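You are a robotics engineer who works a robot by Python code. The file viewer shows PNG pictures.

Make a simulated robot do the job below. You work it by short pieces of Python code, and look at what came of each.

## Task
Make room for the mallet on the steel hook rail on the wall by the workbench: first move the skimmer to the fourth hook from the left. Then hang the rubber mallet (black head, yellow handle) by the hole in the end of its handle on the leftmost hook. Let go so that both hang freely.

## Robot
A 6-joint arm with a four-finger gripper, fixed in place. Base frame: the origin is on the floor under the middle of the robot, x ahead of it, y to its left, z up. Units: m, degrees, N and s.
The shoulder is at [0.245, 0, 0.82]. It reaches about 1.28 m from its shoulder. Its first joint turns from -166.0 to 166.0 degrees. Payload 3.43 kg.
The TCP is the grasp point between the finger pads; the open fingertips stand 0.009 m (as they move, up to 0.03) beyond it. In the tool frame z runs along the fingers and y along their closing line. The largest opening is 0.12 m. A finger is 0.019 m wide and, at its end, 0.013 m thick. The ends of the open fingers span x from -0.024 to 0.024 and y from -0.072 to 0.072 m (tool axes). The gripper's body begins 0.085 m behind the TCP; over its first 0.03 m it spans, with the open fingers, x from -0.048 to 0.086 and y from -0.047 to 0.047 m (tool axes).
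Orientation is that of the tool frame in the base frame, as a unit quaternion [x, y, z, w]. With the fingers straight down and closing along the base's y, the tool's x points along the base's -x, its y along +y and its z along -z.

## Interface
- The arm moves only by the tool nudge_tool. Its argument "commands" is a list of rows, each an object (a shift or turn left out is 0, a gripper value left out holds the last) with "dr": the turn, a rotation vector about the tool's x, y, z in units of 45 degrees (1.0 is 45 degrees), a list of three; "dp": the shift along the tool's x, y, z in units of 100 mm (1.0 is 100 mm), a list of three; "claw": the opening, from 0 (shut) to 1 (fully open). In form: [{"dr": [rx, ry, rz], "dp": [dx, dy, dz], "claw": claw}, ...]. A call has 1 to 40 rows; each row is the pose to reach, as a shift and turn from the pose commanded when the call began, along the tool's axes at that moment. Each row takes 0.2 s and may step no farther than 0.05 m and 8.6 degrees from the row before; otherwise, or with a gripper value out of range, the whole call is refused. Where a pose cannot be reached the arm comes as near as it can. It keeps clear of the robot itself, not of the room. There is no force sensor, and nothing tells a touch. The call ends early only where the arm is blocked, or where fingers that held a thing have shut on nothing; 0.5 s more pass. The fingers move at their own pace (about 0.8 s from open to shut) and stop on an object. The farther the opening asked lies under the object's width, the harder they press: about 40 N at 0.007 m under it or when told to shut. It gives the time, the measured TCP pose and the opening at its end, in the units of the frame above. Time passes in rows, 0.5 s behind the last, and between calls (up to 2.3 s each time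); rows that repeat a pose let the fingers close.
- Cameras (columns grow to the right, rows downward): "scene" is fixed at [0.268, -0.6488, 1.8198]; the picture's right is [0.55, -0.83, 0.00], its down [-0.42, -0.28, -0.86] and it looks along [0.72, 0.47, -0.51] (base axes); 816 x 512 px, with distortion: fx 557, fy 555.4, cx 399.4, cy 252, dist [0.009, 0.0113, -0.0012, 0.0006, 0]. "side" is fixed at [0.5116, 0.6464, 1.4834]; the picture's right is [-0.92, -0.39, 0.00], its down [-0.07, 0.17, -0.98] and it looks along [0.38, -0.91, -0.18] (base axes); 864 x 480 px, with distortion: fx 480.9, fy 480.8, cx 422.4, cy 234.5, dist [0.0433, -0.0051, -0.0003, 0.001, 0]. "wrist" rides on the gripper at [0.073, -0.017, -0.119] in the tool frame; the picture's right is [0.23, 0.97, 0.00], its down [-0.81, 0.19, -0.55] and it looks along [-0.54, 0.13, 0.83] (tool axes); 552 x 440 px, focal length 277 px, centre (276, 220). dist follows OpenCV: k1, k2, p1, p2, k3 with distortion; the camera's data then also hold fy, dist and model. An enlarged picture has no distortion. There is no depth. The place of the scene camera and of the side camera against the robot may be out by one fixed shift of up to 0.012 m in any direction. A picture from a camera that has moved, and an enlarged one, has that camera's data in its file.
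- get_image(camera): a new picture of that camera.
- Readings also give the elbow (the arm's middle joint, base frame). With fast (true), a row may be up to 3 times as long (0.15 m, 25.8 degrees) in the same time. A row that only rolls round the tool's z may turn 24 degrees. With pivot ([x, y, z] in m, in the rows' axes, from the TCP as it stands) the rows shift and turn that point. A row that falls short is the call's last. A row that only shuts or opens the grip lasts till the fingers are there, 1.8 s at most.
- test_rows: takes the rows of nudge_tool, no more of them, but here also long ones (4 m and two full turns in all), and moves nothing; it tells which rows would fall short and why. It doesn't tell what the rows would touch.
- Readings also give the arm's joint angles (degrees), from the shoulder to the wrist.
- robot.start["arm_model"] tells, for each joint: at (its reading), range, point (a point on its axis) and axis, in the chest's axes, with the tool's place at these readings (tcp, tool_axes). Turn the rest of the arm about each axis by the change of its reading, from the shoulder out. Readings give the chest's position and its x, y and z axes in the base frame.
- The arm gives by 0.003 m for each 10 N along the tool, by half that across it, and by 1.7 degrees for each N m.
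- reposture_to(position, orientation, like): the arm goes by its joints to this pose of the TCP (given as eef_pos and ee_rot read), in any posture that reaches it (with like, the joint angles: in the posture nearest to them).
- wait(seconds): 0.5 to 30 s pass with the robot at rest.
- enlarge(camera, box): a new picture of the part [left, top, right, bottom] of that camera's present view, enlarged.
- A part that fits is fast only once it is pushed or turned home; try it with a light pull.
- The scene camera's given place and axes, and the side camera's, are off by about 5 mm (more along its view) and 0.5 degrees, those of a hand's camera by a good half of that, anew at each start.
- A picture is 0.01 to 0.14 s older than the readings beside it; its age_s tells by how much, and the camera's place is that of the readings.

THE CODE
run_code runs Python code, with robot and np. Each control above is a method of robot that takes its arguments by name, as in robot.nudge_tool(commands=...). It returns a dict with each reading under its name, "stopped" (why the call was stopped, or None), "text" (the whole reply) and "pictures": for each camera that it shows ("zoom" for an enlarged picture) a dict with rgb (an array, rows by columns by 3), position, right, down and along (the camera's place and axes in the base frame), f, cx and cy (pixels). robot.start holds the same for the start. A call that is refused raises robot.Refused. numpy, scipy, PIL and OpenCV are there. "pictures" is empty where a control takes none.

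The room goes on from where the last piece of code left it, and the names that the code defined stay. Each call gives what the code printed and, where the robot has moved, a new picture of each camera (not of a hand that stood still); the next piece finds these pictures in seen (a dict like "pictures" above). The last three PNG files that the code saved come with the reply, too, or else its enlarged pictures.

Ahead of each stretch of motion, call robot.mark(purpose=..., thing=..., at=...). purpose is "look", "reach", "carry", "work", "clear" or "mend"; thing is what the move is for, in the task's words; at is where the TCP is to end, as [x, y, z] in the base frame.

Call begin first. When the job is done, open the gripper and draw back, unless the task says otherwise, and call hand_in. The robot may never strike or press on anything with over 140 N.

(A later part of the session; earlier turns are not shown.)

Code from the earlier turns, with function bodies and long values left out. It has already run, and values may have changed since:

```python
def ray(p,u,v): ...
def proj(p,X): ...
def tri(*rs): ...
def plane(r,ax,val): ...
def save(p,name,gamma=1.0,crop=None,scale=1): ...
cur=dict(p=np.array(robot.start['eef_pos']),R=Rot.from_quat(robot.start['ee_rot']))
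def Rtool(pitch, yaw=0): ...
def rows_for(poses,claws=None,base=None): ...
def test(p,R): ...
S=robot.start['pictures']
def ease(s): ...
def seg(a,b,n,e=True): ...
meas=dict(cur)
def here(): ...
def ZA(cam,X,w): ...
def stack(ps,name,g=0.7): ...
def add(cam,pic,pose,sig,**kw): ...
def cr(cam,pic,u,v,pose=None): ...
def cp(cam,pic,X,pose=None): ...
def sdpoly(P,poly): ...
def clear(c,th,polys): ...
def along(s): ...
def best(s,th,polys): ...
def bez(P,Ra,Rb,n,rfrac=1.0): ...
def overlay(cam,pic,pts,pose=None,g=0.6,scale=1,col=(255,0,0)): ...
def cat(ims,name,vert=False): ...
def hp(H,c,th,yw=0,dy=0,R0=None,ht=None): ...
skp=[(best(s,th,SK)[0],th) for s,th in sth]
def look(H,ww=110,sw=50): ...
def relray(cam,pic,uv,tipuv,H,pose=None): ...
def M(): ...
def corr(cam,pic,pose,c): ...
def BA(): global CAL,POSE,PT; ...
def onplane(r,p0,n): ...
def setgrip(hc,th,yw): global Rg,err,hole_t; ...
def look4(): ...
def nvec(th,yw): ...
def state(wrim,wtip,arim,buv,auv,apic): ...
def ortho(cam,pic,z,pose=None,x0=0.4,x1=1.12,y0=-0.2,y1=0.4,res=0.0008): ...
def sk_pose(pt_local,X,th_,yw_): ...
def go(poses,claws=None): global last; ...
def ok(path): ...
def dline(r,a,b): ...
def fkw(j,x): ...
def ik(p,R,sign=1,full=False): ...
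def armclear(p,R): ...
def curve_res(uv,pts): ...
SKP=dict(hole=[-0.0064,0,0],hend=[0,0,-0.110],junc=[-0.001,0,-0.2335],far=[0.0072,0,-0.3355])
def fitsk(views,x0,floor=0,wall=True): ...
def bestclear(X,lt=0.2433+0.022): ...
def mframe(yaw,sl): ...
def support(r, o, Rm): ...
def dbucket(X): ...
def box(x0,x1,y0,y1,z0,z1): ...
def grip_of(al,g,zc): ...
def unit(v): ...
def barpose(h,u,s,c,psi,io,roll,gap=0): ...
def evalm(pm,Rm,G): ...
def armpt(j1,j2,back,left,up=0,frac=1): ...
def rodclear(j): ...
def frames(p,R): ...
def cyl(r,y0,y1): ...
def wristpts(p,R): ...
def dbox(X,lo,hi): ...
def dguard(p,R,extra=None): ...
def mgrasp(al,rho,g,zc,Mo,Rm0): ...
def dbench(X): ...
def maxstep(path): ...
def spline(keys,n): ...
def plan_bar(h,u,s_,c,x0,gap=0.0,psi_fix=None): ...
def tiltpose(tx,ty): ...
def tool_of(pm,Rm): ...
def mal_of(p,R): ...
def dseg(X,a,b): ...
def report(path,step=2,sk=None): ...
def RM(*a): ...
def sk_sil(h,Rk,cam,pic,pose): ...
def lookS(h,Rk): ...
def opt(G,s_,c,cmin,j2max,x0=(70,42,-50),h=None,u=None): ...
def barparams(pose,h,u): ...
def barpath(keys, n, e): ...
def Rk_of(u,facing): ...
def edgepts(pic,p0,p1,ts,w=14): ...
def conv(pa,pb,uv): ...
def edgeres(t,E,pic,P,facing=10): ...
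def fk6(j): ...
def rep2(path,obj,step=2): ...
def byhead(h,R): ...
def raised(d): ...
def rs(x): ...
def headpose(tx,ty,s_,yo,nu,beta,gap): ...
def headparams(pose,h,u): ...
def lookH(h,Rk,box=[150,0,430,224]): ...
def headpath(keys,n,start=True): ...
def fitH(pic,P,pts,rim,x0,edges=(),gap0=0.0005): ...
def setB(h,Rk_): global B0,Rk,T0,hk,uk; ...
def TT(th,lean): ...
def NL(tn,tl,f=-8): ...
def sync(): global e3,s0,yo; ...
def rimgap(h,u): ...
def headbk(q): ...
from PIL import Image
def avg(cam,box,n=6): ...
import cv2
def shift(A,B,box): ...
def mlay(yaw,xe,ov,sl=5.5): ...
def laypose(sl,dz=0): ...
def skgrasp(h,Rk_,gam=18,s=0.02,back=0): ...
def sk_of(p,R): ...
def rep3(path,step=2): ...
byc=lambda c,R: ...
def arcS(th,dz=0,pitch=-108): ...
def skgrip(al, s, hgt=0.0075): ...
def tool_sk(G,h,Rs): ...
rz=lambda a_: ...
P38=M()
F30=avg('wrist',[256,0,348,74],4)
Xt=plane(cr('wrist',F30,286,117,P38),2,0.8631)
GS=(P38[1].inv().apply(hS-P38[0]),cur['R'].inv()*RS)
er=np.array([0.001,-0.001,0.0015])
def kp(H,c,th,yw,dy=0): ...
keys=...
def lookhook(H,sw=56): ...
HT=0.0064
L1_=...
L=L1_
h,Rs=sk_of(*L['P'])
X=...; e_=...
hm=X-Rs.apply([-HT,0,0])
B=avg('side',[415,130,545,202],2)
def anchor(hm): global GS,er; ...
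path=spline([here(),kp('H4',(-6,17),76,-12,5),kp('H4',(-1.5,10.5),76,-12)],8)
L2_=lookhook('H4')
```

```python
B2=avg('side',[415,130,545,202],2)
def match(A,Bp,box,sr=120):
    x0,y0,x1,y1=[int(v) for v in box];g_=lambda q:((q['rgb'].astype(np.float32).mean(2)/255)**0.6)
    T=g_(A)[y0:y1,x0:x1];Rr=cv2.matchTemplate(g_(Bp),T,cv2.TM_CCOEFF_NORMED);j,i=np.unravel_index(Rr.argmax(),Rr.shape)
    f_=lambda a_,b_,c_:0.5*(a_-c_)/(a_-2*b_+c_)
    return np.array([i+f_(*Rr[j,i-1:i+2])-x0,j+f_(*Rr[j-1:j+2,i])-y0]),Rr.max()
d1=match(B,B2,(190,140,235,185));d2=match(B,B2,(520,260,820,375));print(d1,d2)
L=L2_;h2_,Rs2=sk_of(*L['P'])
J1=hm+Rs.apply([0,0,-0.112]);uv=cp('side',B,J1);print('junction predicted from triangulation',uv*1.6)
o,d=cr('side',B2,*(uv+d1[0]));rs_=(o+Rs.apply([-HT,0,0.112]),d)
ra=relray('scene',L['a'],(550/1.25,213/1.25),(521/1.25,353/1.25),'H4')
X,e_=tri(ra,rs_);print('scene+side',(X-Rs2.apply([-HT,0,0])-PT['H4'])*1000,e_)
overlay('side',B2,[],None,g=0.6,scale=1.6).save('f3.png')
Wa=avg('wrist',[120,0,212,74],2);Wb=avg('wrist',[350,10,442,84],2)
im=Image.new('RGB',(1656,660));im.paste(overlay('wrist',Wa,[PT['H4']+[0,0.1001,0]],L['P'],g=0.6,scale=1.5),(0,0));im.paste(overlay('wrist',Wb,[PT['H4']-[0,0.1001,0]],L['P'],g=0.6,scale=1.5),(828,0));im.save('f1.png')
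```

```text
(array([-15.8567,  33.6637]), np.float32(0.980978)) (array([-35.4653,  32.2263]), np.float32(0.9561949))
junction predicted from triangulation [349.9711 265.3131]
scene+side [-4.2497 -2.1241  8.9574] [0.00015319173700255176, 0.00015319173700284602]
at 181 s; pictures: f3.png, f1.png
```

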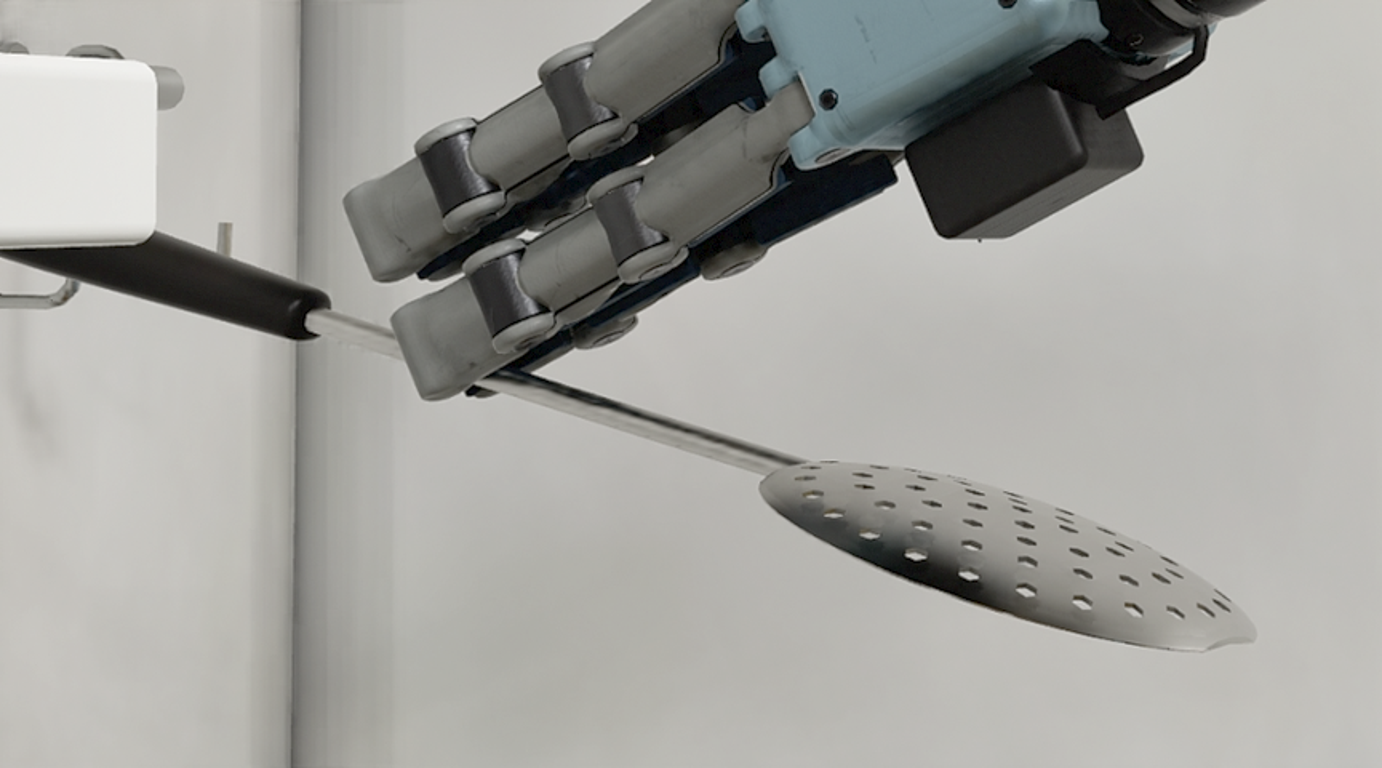

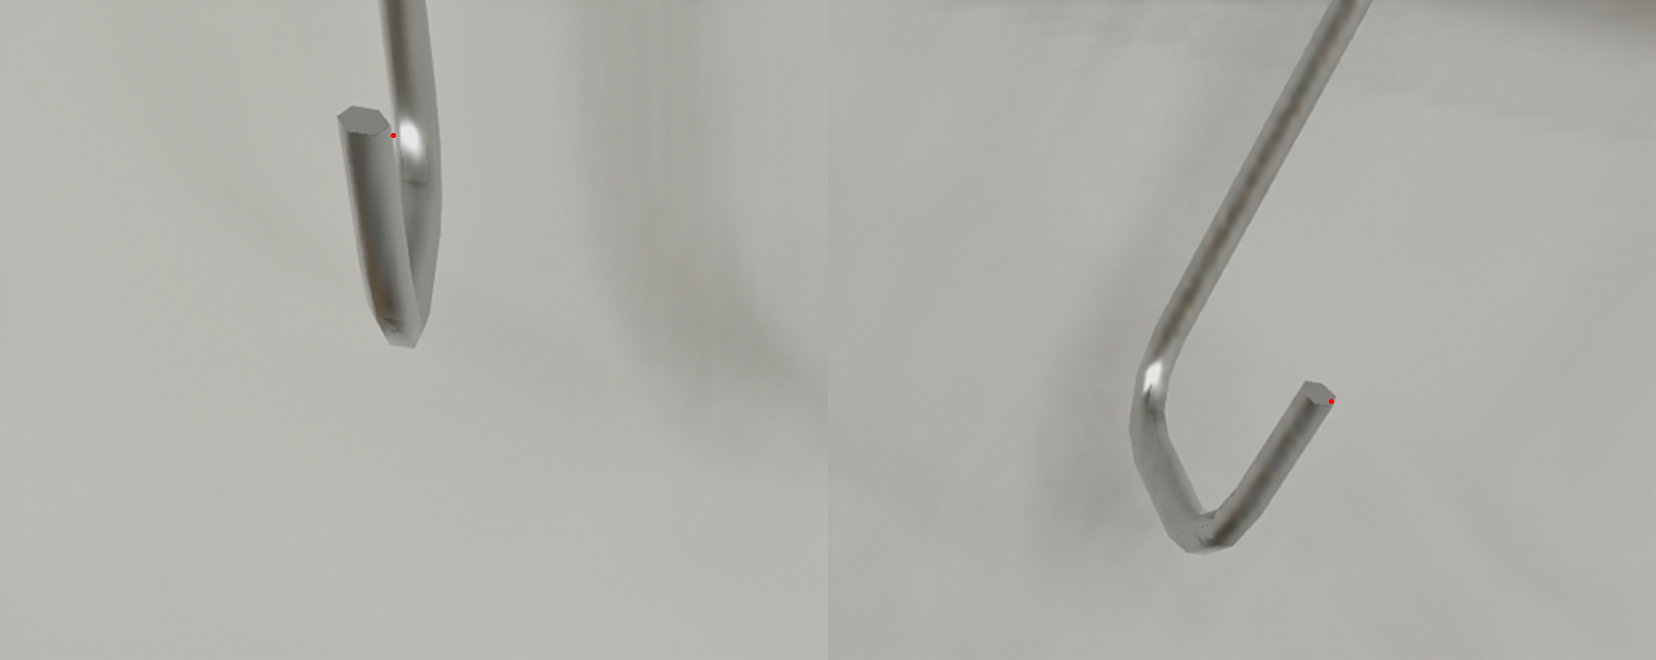

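```python
def camfix(obs,P):
    # camera position from rays to known points
    return tri(*[(X,cr('wrist',pic,*uv,P)[1]) for pic,uv,X in obs])
oc,e_=camfix([(Wa,(363/1.5,120/1.5),PT['H4']+[0,0.1001,0]),(Wb,((1319-828)/1.5,393/1.5),PT['H4']-[0,0.1001,0])],L['P'])
rw=cr('wrist',L['w'],481/2,196/2,L['P']);print((oc-rw[0])*1000,e_)
X,e_=tri(ra,(oc,rw[1]));print('scene+wrist',(X-Rs2.apply([-HT,0,0])-PT['H4'])*1000,e_,'range',np.linalg.norm(X-oc))
r0=cr('wrist',F30,286,117,P38);print('range on bench',np.linalg.norm(Xt-r0[0]),np.linalg.norm(np.array([0.8855,-0.0461,0.8631])-r0[0]))
for rg in (0.2585,0.26,0.262): print(rg,(oc+rw[1]*rg-Rs2.apply([-HT,0,0])-PT['H4'])*1000)
o,d=cr('side',B2,315/1.6,319/1.6);X,e_=tri(ra,(o+Rs2.apply([-HT,0,0.1121]),d));print('scene+side abs',(X-Rs2.apply([-HT,0,0])-PT['H4'])*1000,e_,cp('side',B2,PT['H4']+[0,-0.2002,0])*1.6)
```

```text
[ 0.4053 -2.1338 -0.8927] [7.596851536668188e-05, 7.596851536681788e-05]
scene+wrist [-4.2267 -2.118   8.7462] [3.0836099530649186e-05, 3.08360995304568e-05] range 0.2532935928051664
range on bench 0.25758030077360666 0.2560253318944158
0.2585 [ 0.3488 -3.4699  6.6619]
0.26 [ 1.6707 -3.8593  6.0695]
0.262 [ 3.4333 -4.3786  5.2797]
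scene+side abs [-2.624  -1.7037  8.6449] [0.0005418584953236021, 0.0005418584953237619] [224.3855 222.705 ]
at 181 s; pictures: none, as the robot has not moved
```

```python
anchor(PT['H4']+np.array([-3.4,-1.95,8.5])/1000)
path=spline([here(),kp('H4',(-1.6,7.8),76,-12),kp('H4',(-1.3,4),76,-12),kp('H4',(-1.0,0),75.5,-12)],7)
robot.mark(purpose='carry',thing='skimmer',at=list(map(float,kp('H4',(15,-21),0,-4)[0])))
go(path)
def nb(H='H4',Hs=((0,0.1001,0),(0,-0.1001,0))):
    P=M();out=[];w0=robot.get_image(camera='wrist')['pictures']['wrist'];im=Image.new('RGB',(1104,440))
    for i,d_ in enumerate(Hs):
        X=PT[H]+d_;u,v=cp('wrist',w0,X,P);u=int(np.clip(u,46,552-46));v=int(np.clip(v,37,440-37))
        q=avg('wrist',[u-46,v-37,u+46,v+37],2);out.append((q,X));im.paste(overlay('wrist',q,[X],P,g=0.6),(552*i,0))
    im.save('f3.png');return out
L3_=lookhook('H4');L3_['n']=nb()
```

```text
[0.0793 0.0009 0.1363] [-0.0024 -0.0011  0.001 ]
stopped None pos [ 0.8736 -0.4188  1.4615] err mm [-0.6847 -3.2401  0.9676] rot err [ 0.0626 -0.2728 -0.3683] w 0.0092 [43.3, 10.5, 0.0, 52.6, 47.4, 39.4, 125.7]
hole rel tip [ 0.4693 -3.1136  0.6982] euler [-12.3993  75.2465   0.1228]
at 183 s; pictures: scene, wrist, side, f1.png, f2.png, f3.png
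```

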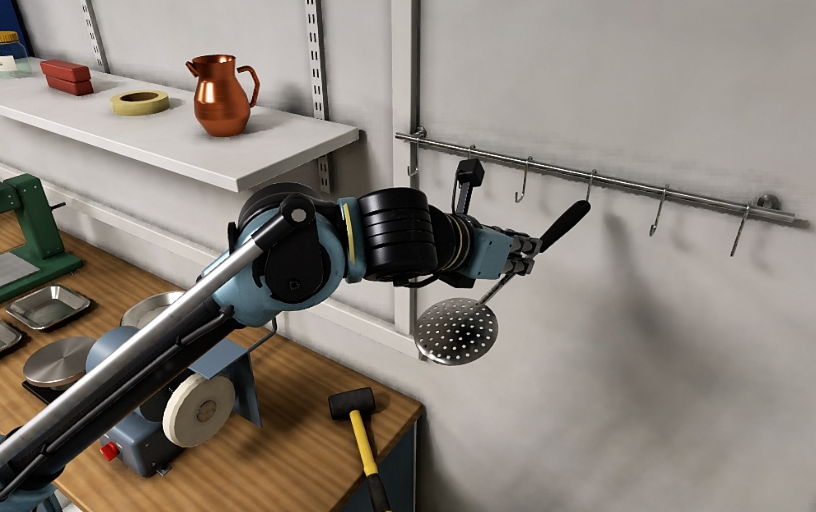

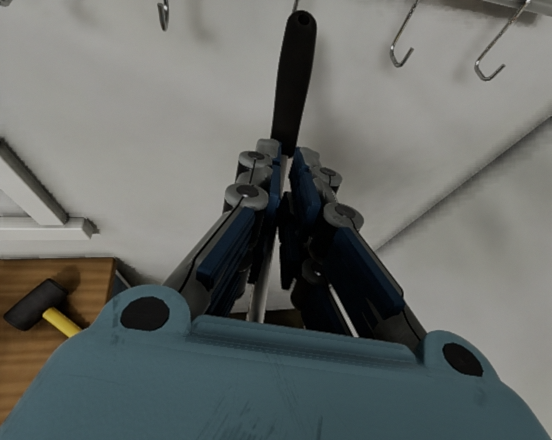

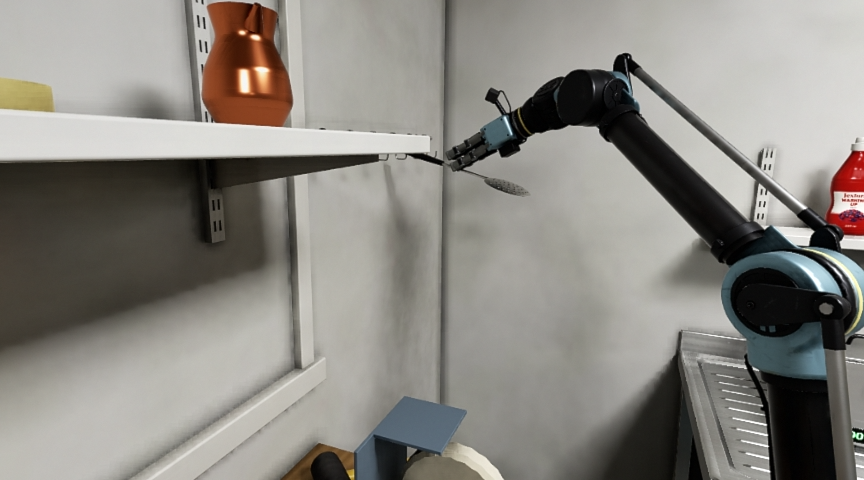

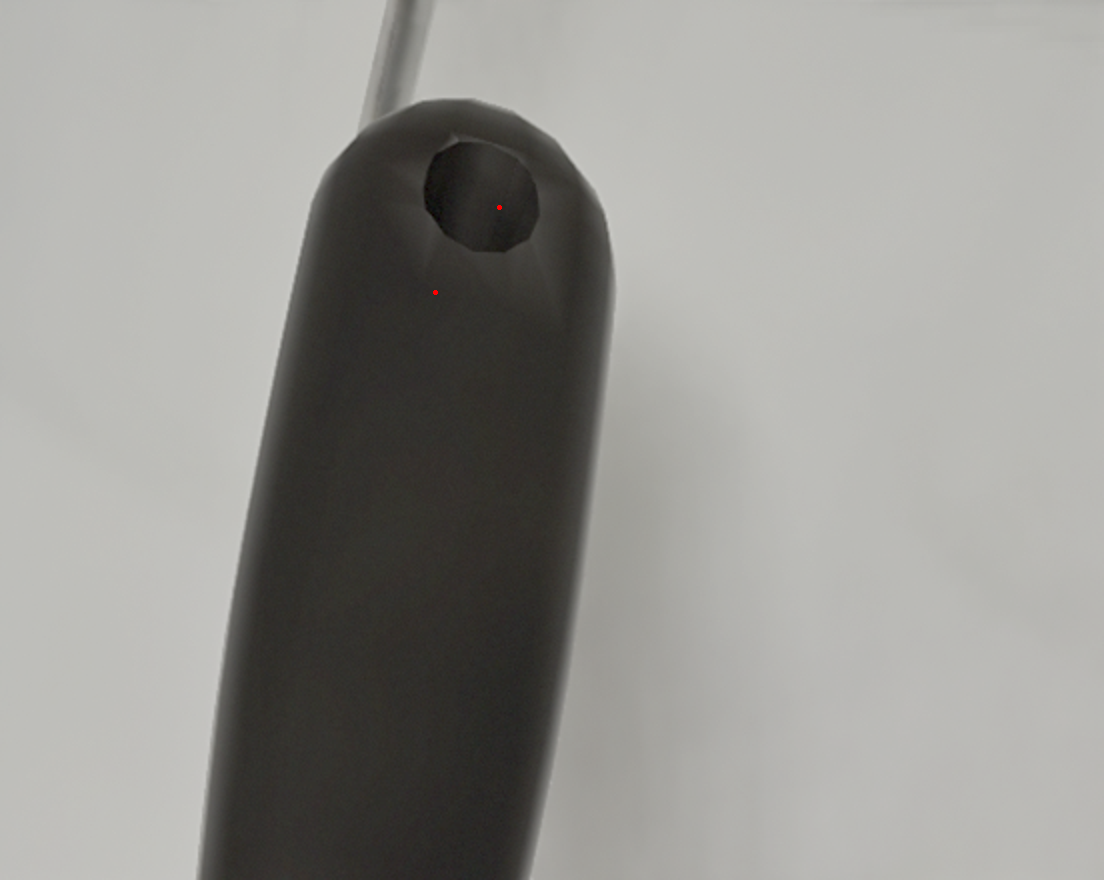

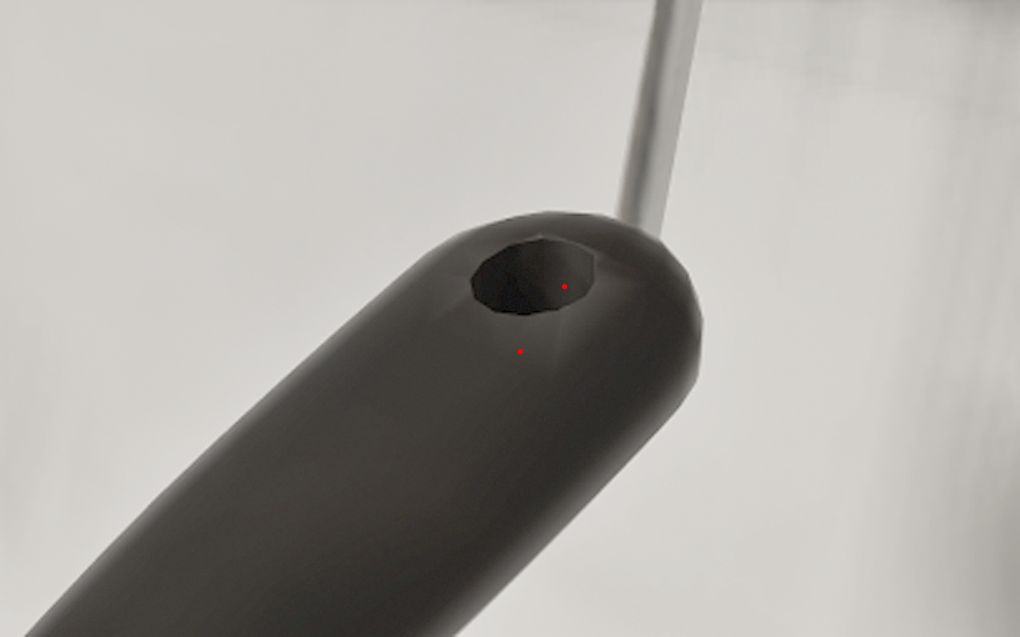

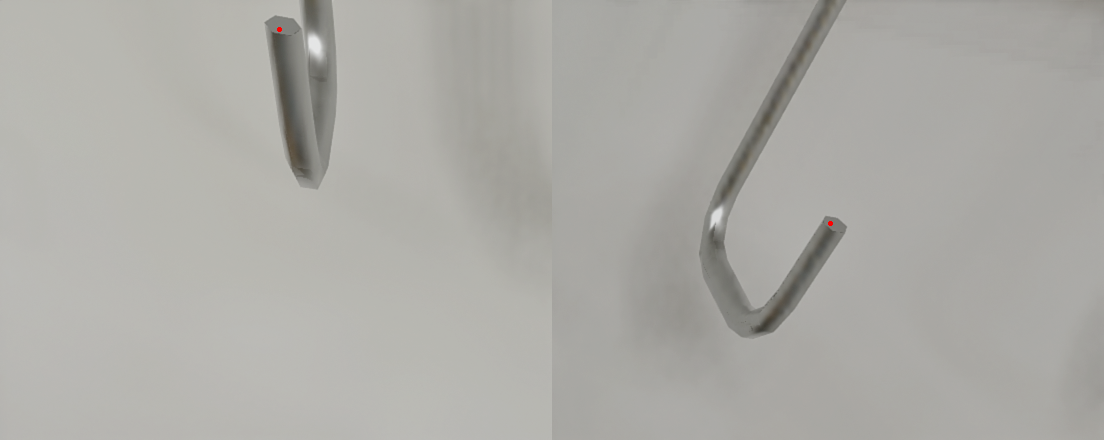

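```python
def solve(L,hw,hs,t1,t2,H='H4',tip=(521,353)):
    P=L['P'];h,Rs=sk_of(*P)
    oc,e0=camfix([(L['n'][0][0],t1,L['n'][0][1]),(L['n'][1][0],(t2[0]-552,t2[1]),L['n'][1][1])],P)
    rw=cr('wrist',L['w'],hw[0]/2,hw[1]/2,P);ra=relray('scene',L['a'],np.array(hs)/1.25,np.array(tip)/1.25,H)
    X,e_=tri(ra,(oc,rw[1]));hm=X-Rs.apply([-HT,0,0]);print('hole',(hm-PT[H])*1000,e_,'range',np.linalg.norm(X-oc));return hm
hm=solve(L3_,(481,196),(533,276),(282,25),(834,224))
anchor(hm+np.array([0.0008,0.0002,-0.0003]))
path=spline([here(),kp('H4',(-0.3,-5),74.5,-12),kp('H4',(0.8,-9.5),71,-11.5)],6)
go(path);L4_=lookhook('H4');L4_['n']=nb(Hs=((0,-0.2002,0),(0,-0.1001,0)))
```

```text
hole [-0.6794 -0.7972  1.5318] [7.045849225357846e-05, 7.045849225347015e-05] range 0.25318809905883904
[ 0.0794 -0.0015  0.1352] [-0.0009 -0.0042  0.0017]
stopped None pos [ 0.8768 -0.4184  1.4389] err mm [ 0.8068 -1.8346  1.3421] rot err [ 0.1623  0.348  -0.1767] w 0.0092 [43.7, 6.9, 0.0, 59.2, 53.3, 38.0, 120.7]
hole rel tip [  2.5917   1.8691 -10.8303] euler [-11.707   71.3736   0.094 ]
at 185 s; pictures: scene, wrist, side, f1.png, f2.png, f3.png
```

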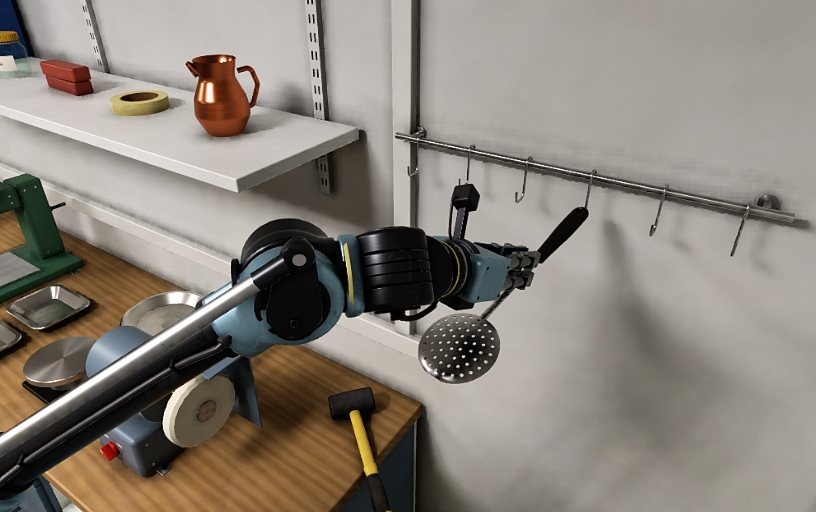

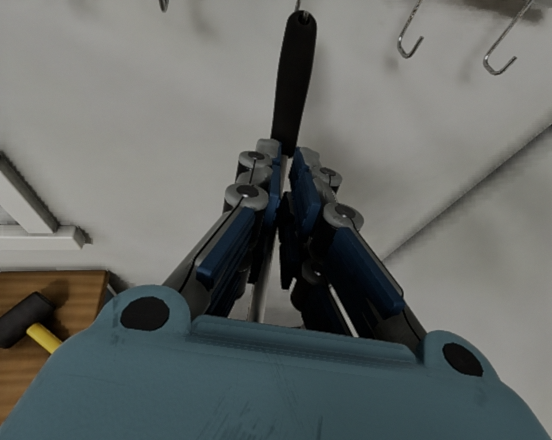

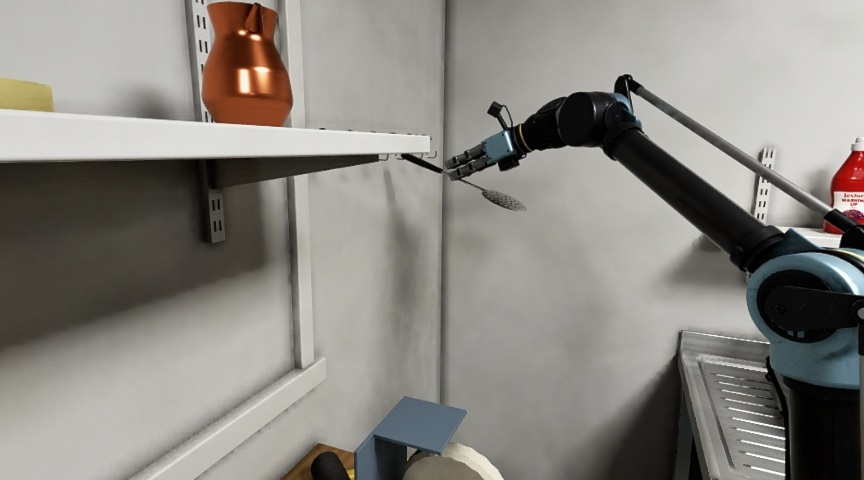

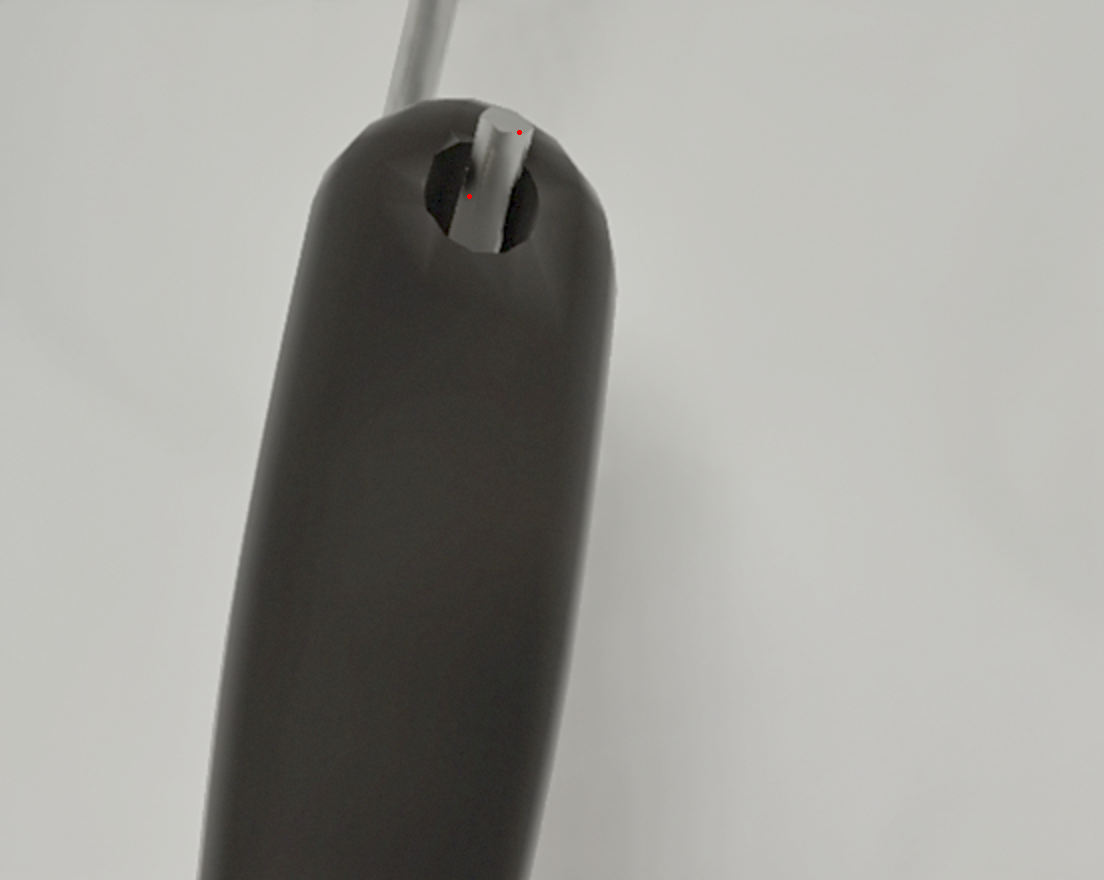

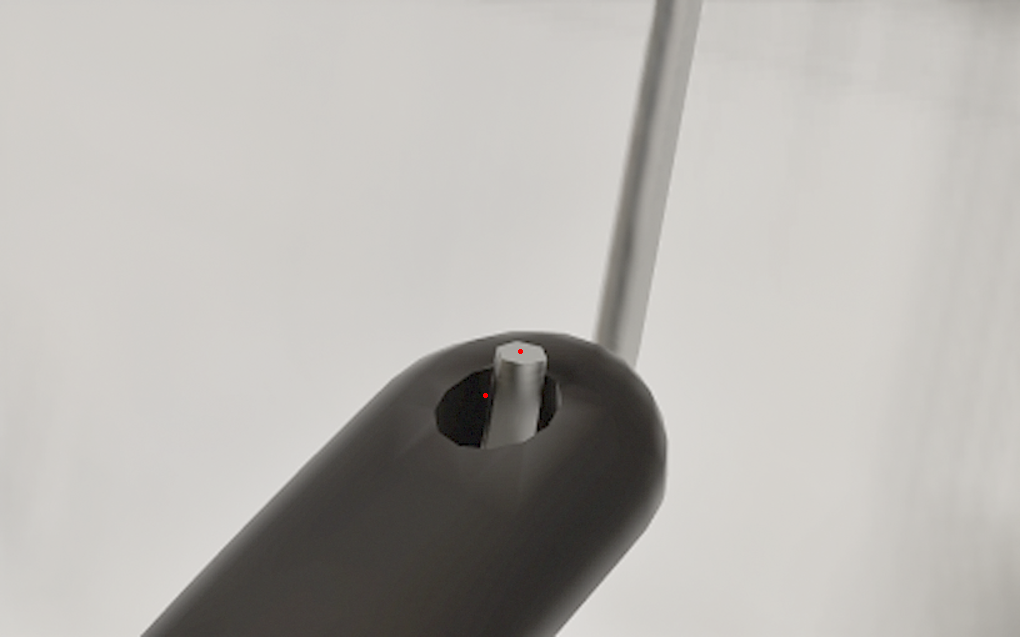

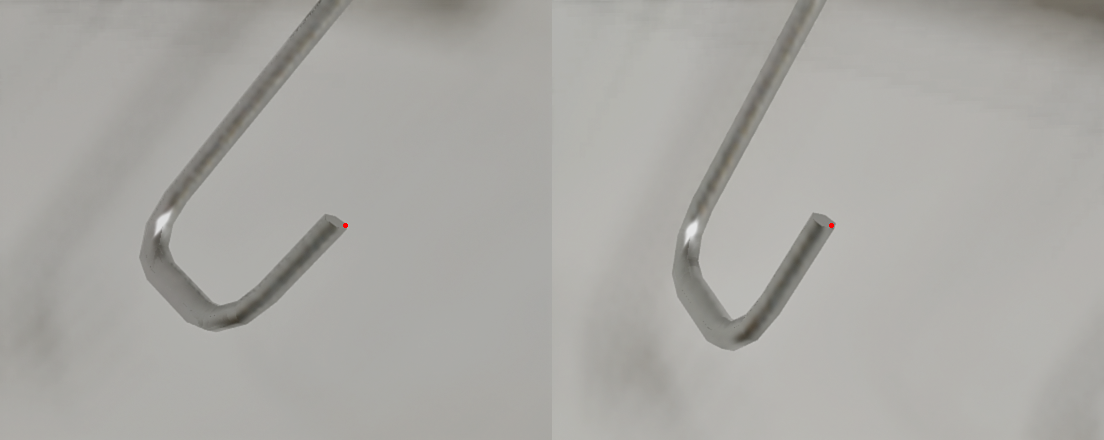

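```python
def solve2(L,hw,tw,hs,H='H4',tip=(521,353)):
    P=L['P'];h,Rs=sk_of(*P);rw=relray('wrist',L['w'],np.array(hw)/2,np.array(tw)/2,H,P)
    X,e_=tri(rw,relray('scene',L['a'],np.array(hs)/1.25,np.array(tip)/1.25,H));hm=X-Rs.apply([-HT,0,0]);print('hole',(hm-PT[H])*1000,e_);return hm
hm=solve2(L4_,(482,196),(506,121),(498,408))
o,d=cr('wrist',L4_['w'],482/2,196/2,L4_['P']);g0=L4_['P'][1].inv().apply(o+0.2545*d-L4_['P'][0])-GS[1].apply([-HT,0,0]);GS=(g0,GS[1]);print(g0)
def anchor2(hm):
    global er
    er=hm-cur['p']-cur['R'].apply(GS[0]);print('er',er*1000)
anchor2(hm)
ywf=lambda th:np.interp(th,[0,30,71],[-2,-4,-11.5])
SKQ=[(c,t) for c,t in skp[::-1]]
keys=[here()]+[kp('H4',c,t,ywf(t)) for c,t in SKQ if 44<=t<=67]
path=spline(keys,14);print(maxstep(path),ik(*path[-1]))
if ok(path): go(path);L5_=lookhook('H4')
```

```text
hole [  0.6311   0.293  -10.5133] [5.19027228027324e-05, 5.190272280278259e-05]
[ 0.0796 -0.0006  0.1355]
er [-1.2685 -3.0169  0.5112]
(np.float64(0.00728040059800438), np.float64(2.4848944208725876)) [45.3  3.5 85.4 99.1 39.1 83.  71. ]
every row is in reach
stopped None pos [ 0.9041 -0.4377  1.3666] err mm [-0.6174 -4.4683  1.8017] rot err [-0.1133 -0.029  -0.1815] w 0.0092 [45.6, 3.7, 0.0, 85.3, 99.1, 39.3, 82.9]
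hole rel tip [  4.7278  -1.6741 -13.8189] euler [-6.6293 43.9581 -0.1573]
at 188 s; pictures: scene, wrist, side, f1.png, f2.png, f3.png
```

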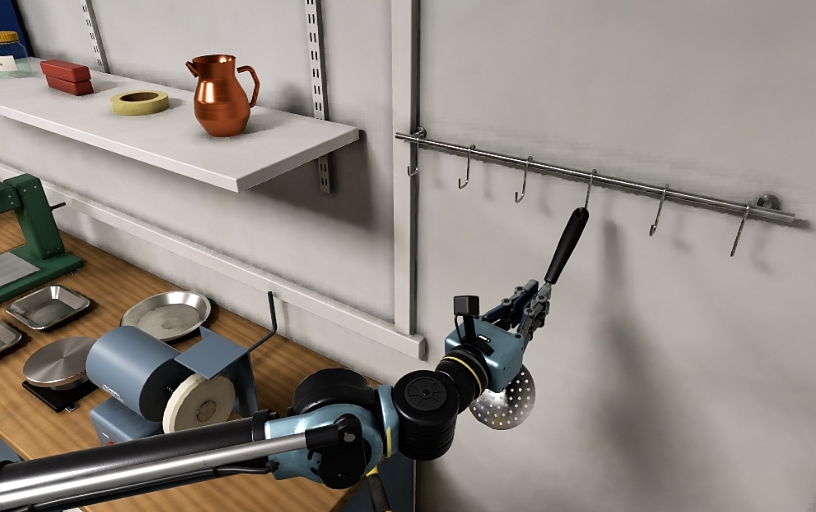

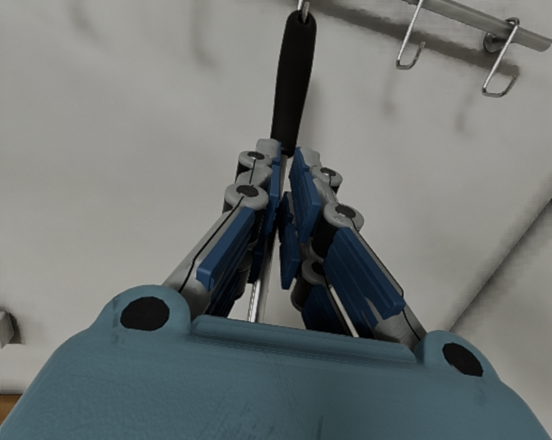

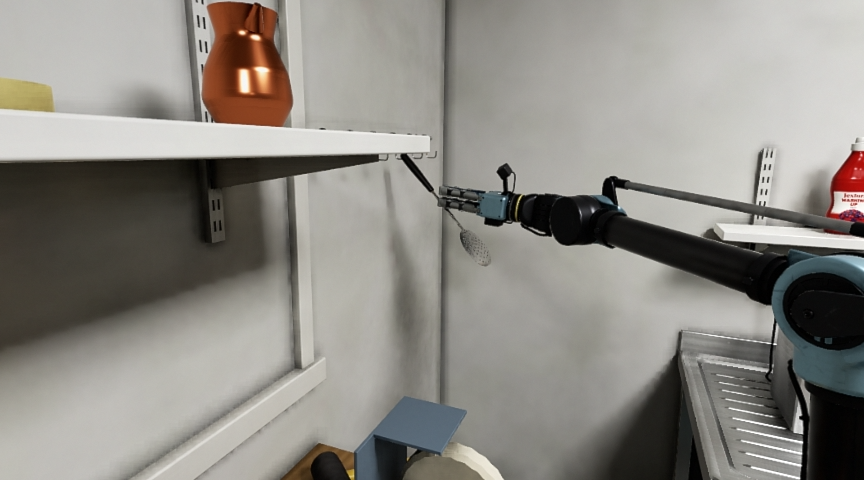

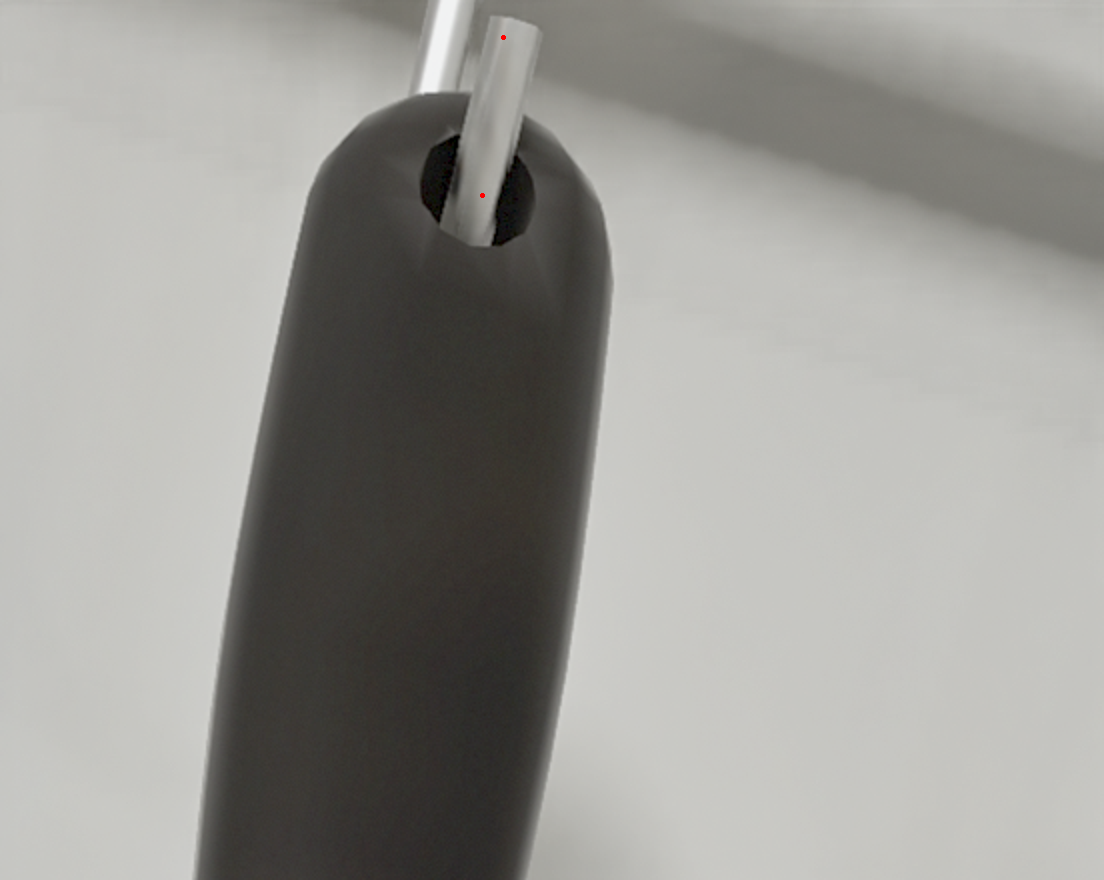

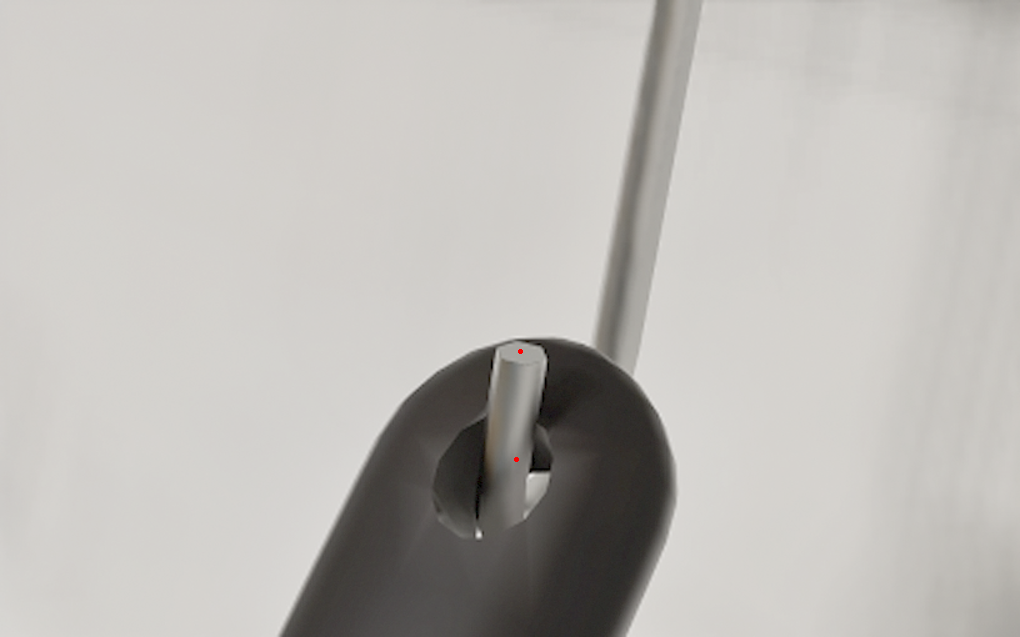

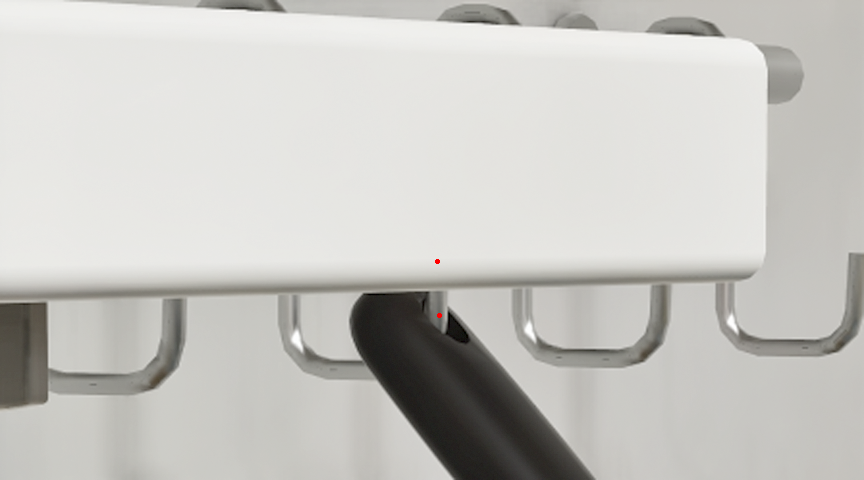

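```python
hm=solve2(L5_,(478,189),(516,22),(493,477))
def regrip_est(L,hw,rg=0.2545):
    global GS
    o,d=cr('wrist',L['w'],hw[0]/2,hw[1]/2,L['P']);GS=(L['P'][1].inv().apply(o+rg*d-L['P'][0])-GS[1].apply([-HT,0,0]),GS[1])
regrip_est(L5_,(478,189));anchor2(hm)
keys=[here()]+[kp('H4',c,t,ywf(t)) for c,t in SKQ if 20<=t<44]
path=spline(keys,11);print(maxstep(path),ik(*path[-1]))
if ok(path): go(path);L6_=lookhook('H4')
```

```text
hole [  3.0479  -0.3903 -14.8377] [6.911030487223319e-05, 6.911030487214407e-05]
er [-2.4133 -3.8153  0.5402]
(np.float64(0.007962370448622993), np.float64(2.7456637560648662)) [ 41.7  13.5 102.4 132.7  47.1  57.9  67.2]
every row is in reach
stopped None pos [ 0.9565 -0.4451  1.3183] err mm [-0.7901 -2.2619  0.7684] rot err [ 0.2111  0.1343 -0.3824] w 0.0092 [41.8, 13.5, 0.0, 102.2, 132.7, 47.0, 58.1]
hole rel tip [  9.905    0.5213 -17.9106] euler [-4.2677 20.148   0.5876]
at 191 s; pictures: scene, wrist, side, f1.png, f2.png, f3.png
```

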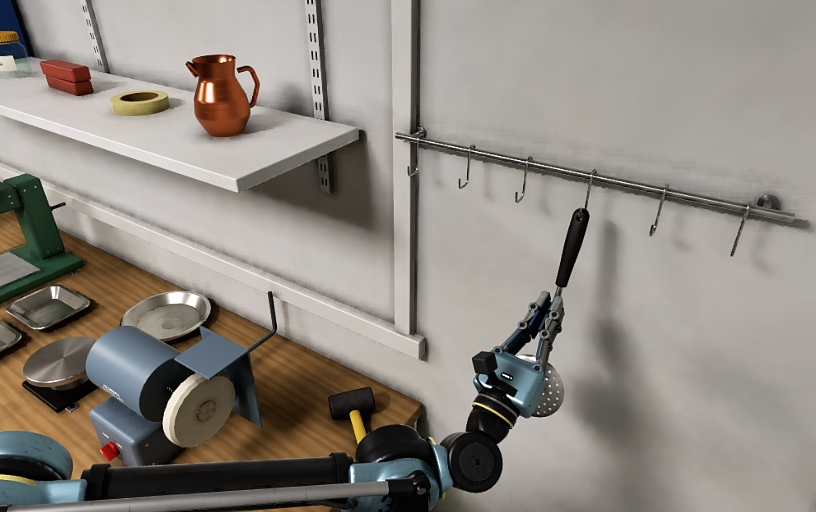

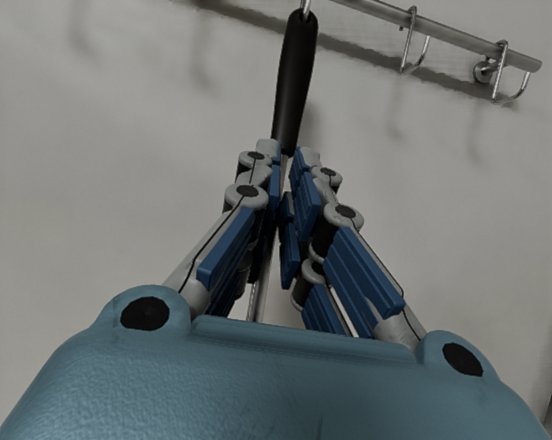

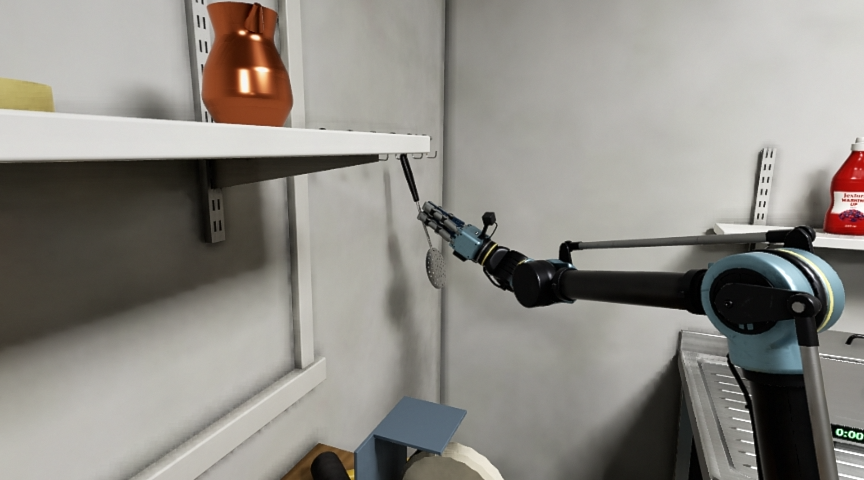

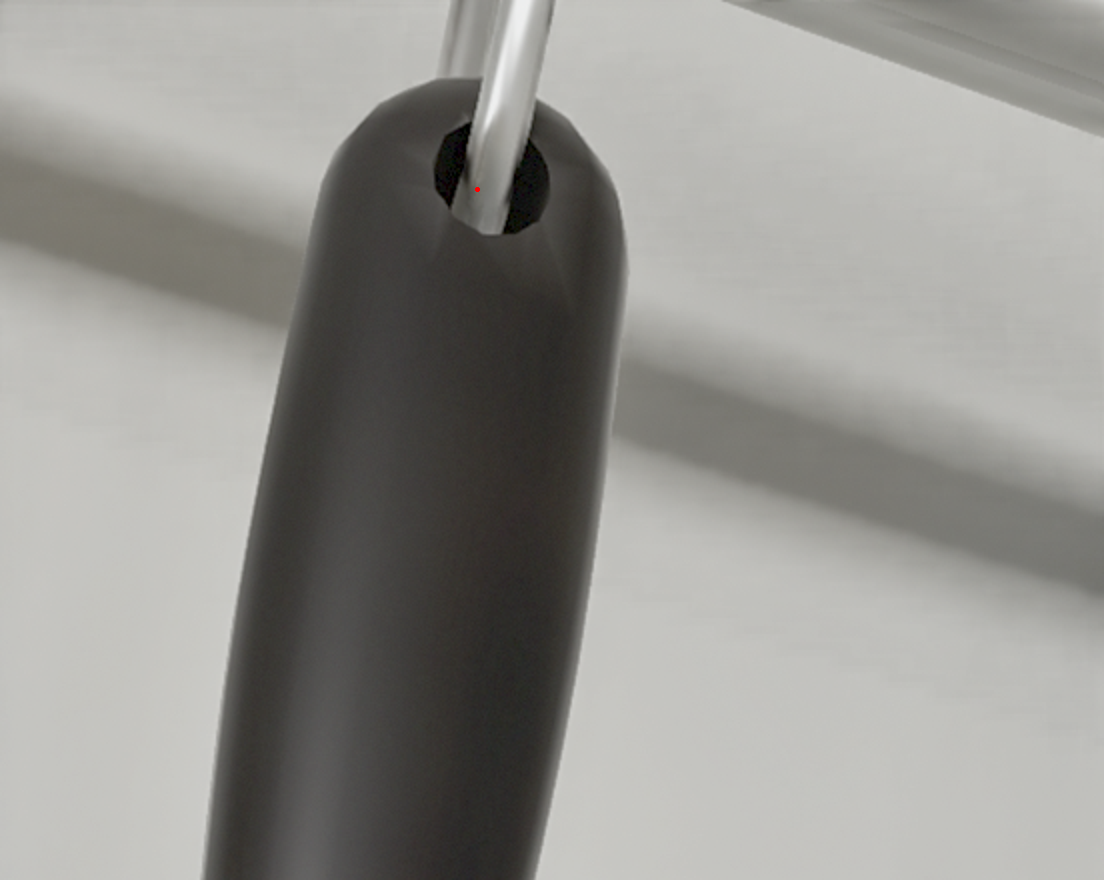

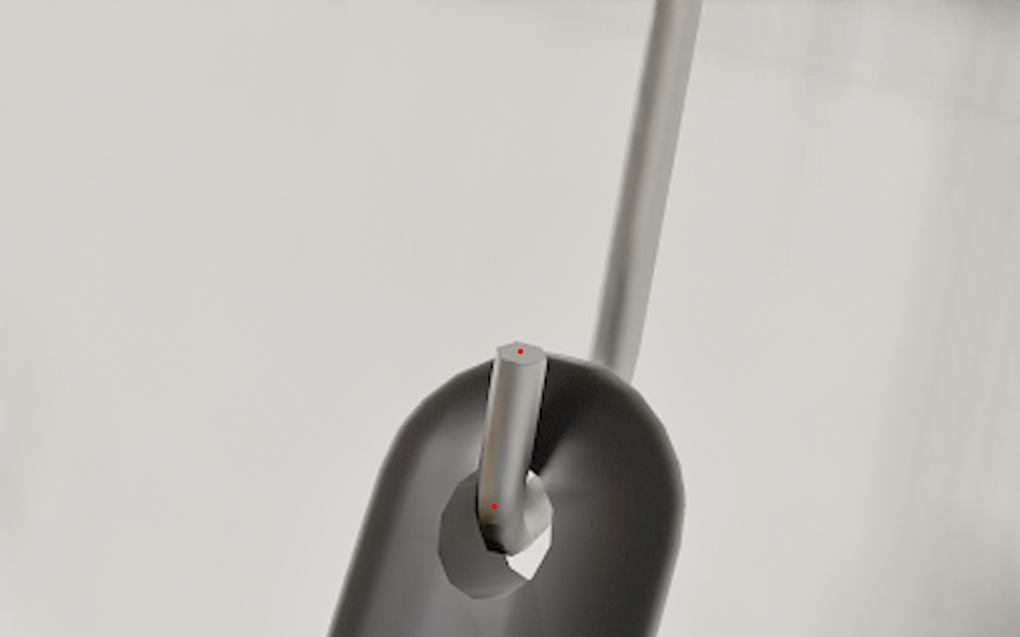

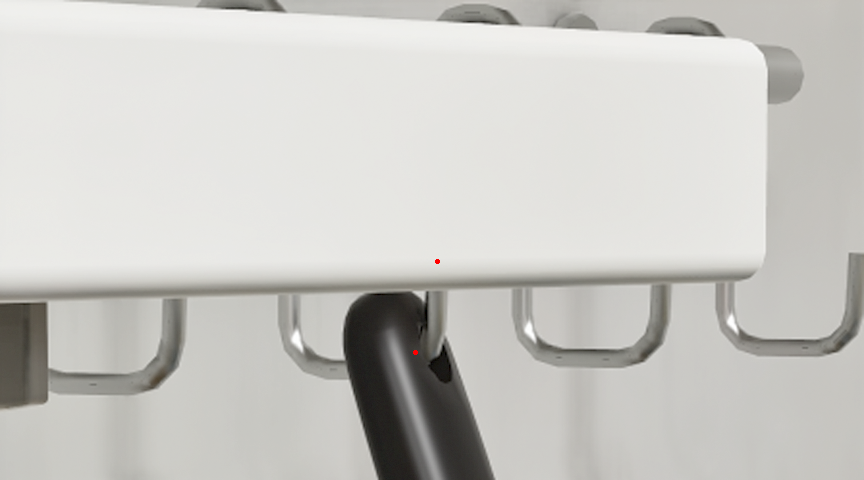

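```python
def solve3(L,hs,hb,H='H4',tip=(521,353)):
    h,Rs=sk_of(*L['P']);X,e_=tri(cr('side',L['b'],*hb),relray('scene',L['a'],np.array(hs)/1.25,np.array(tip)/1.25,H));hm=X-Rs.apply([-HT,0,0]);print('hole',(hm-PT[H])*1000,e_);return hm
hm=solve3(L6_,(496,534),(437,360))
regrip_est(L6_,(492,177),0.2535);anchor2(hm)
keys=[here()]+[kp('H4',c,t,ywf(t)) for c,t in [((8.6,-18.2),14),((10.8,-18.6),9),((13,-19.2),4),((15,-20.6),1)]]
path=spline(keys,10);print(maxstep(path),ik(*path[-1]))
if ok(path): go(path);L7_=lookhook('H4')
```

```text
hole [  6.5184  -0.7922 -18.8453] [0.0003299687472242511, 0.00032996874722420936]
er [-2.4603 -3.966  -0.5793]
(np.float64(0.00753721502850097), np.float64(2.3740079705620456)) [ 36.6  26.  108.4 153.6  57.1  42.5  70.8]
every row is in reach
stopped None pos [ 1.0129 -0.4468  1.298 ] err mm [-1.265  -1.2742  0.3369] rot err [ 0.2617 -0.1683 -0.1215] w 0.0092 [36.7, 25.9, 0.0, 108.4, 153.8, 57.0, 42.5]
hole rel tip [ 15.7404   1.9255 -19.6022] euler [-19.8366   0.8831  17.6507]
at 194 s; pictures: scene, wrist, side, f1.png, f2.png, f3.png
```

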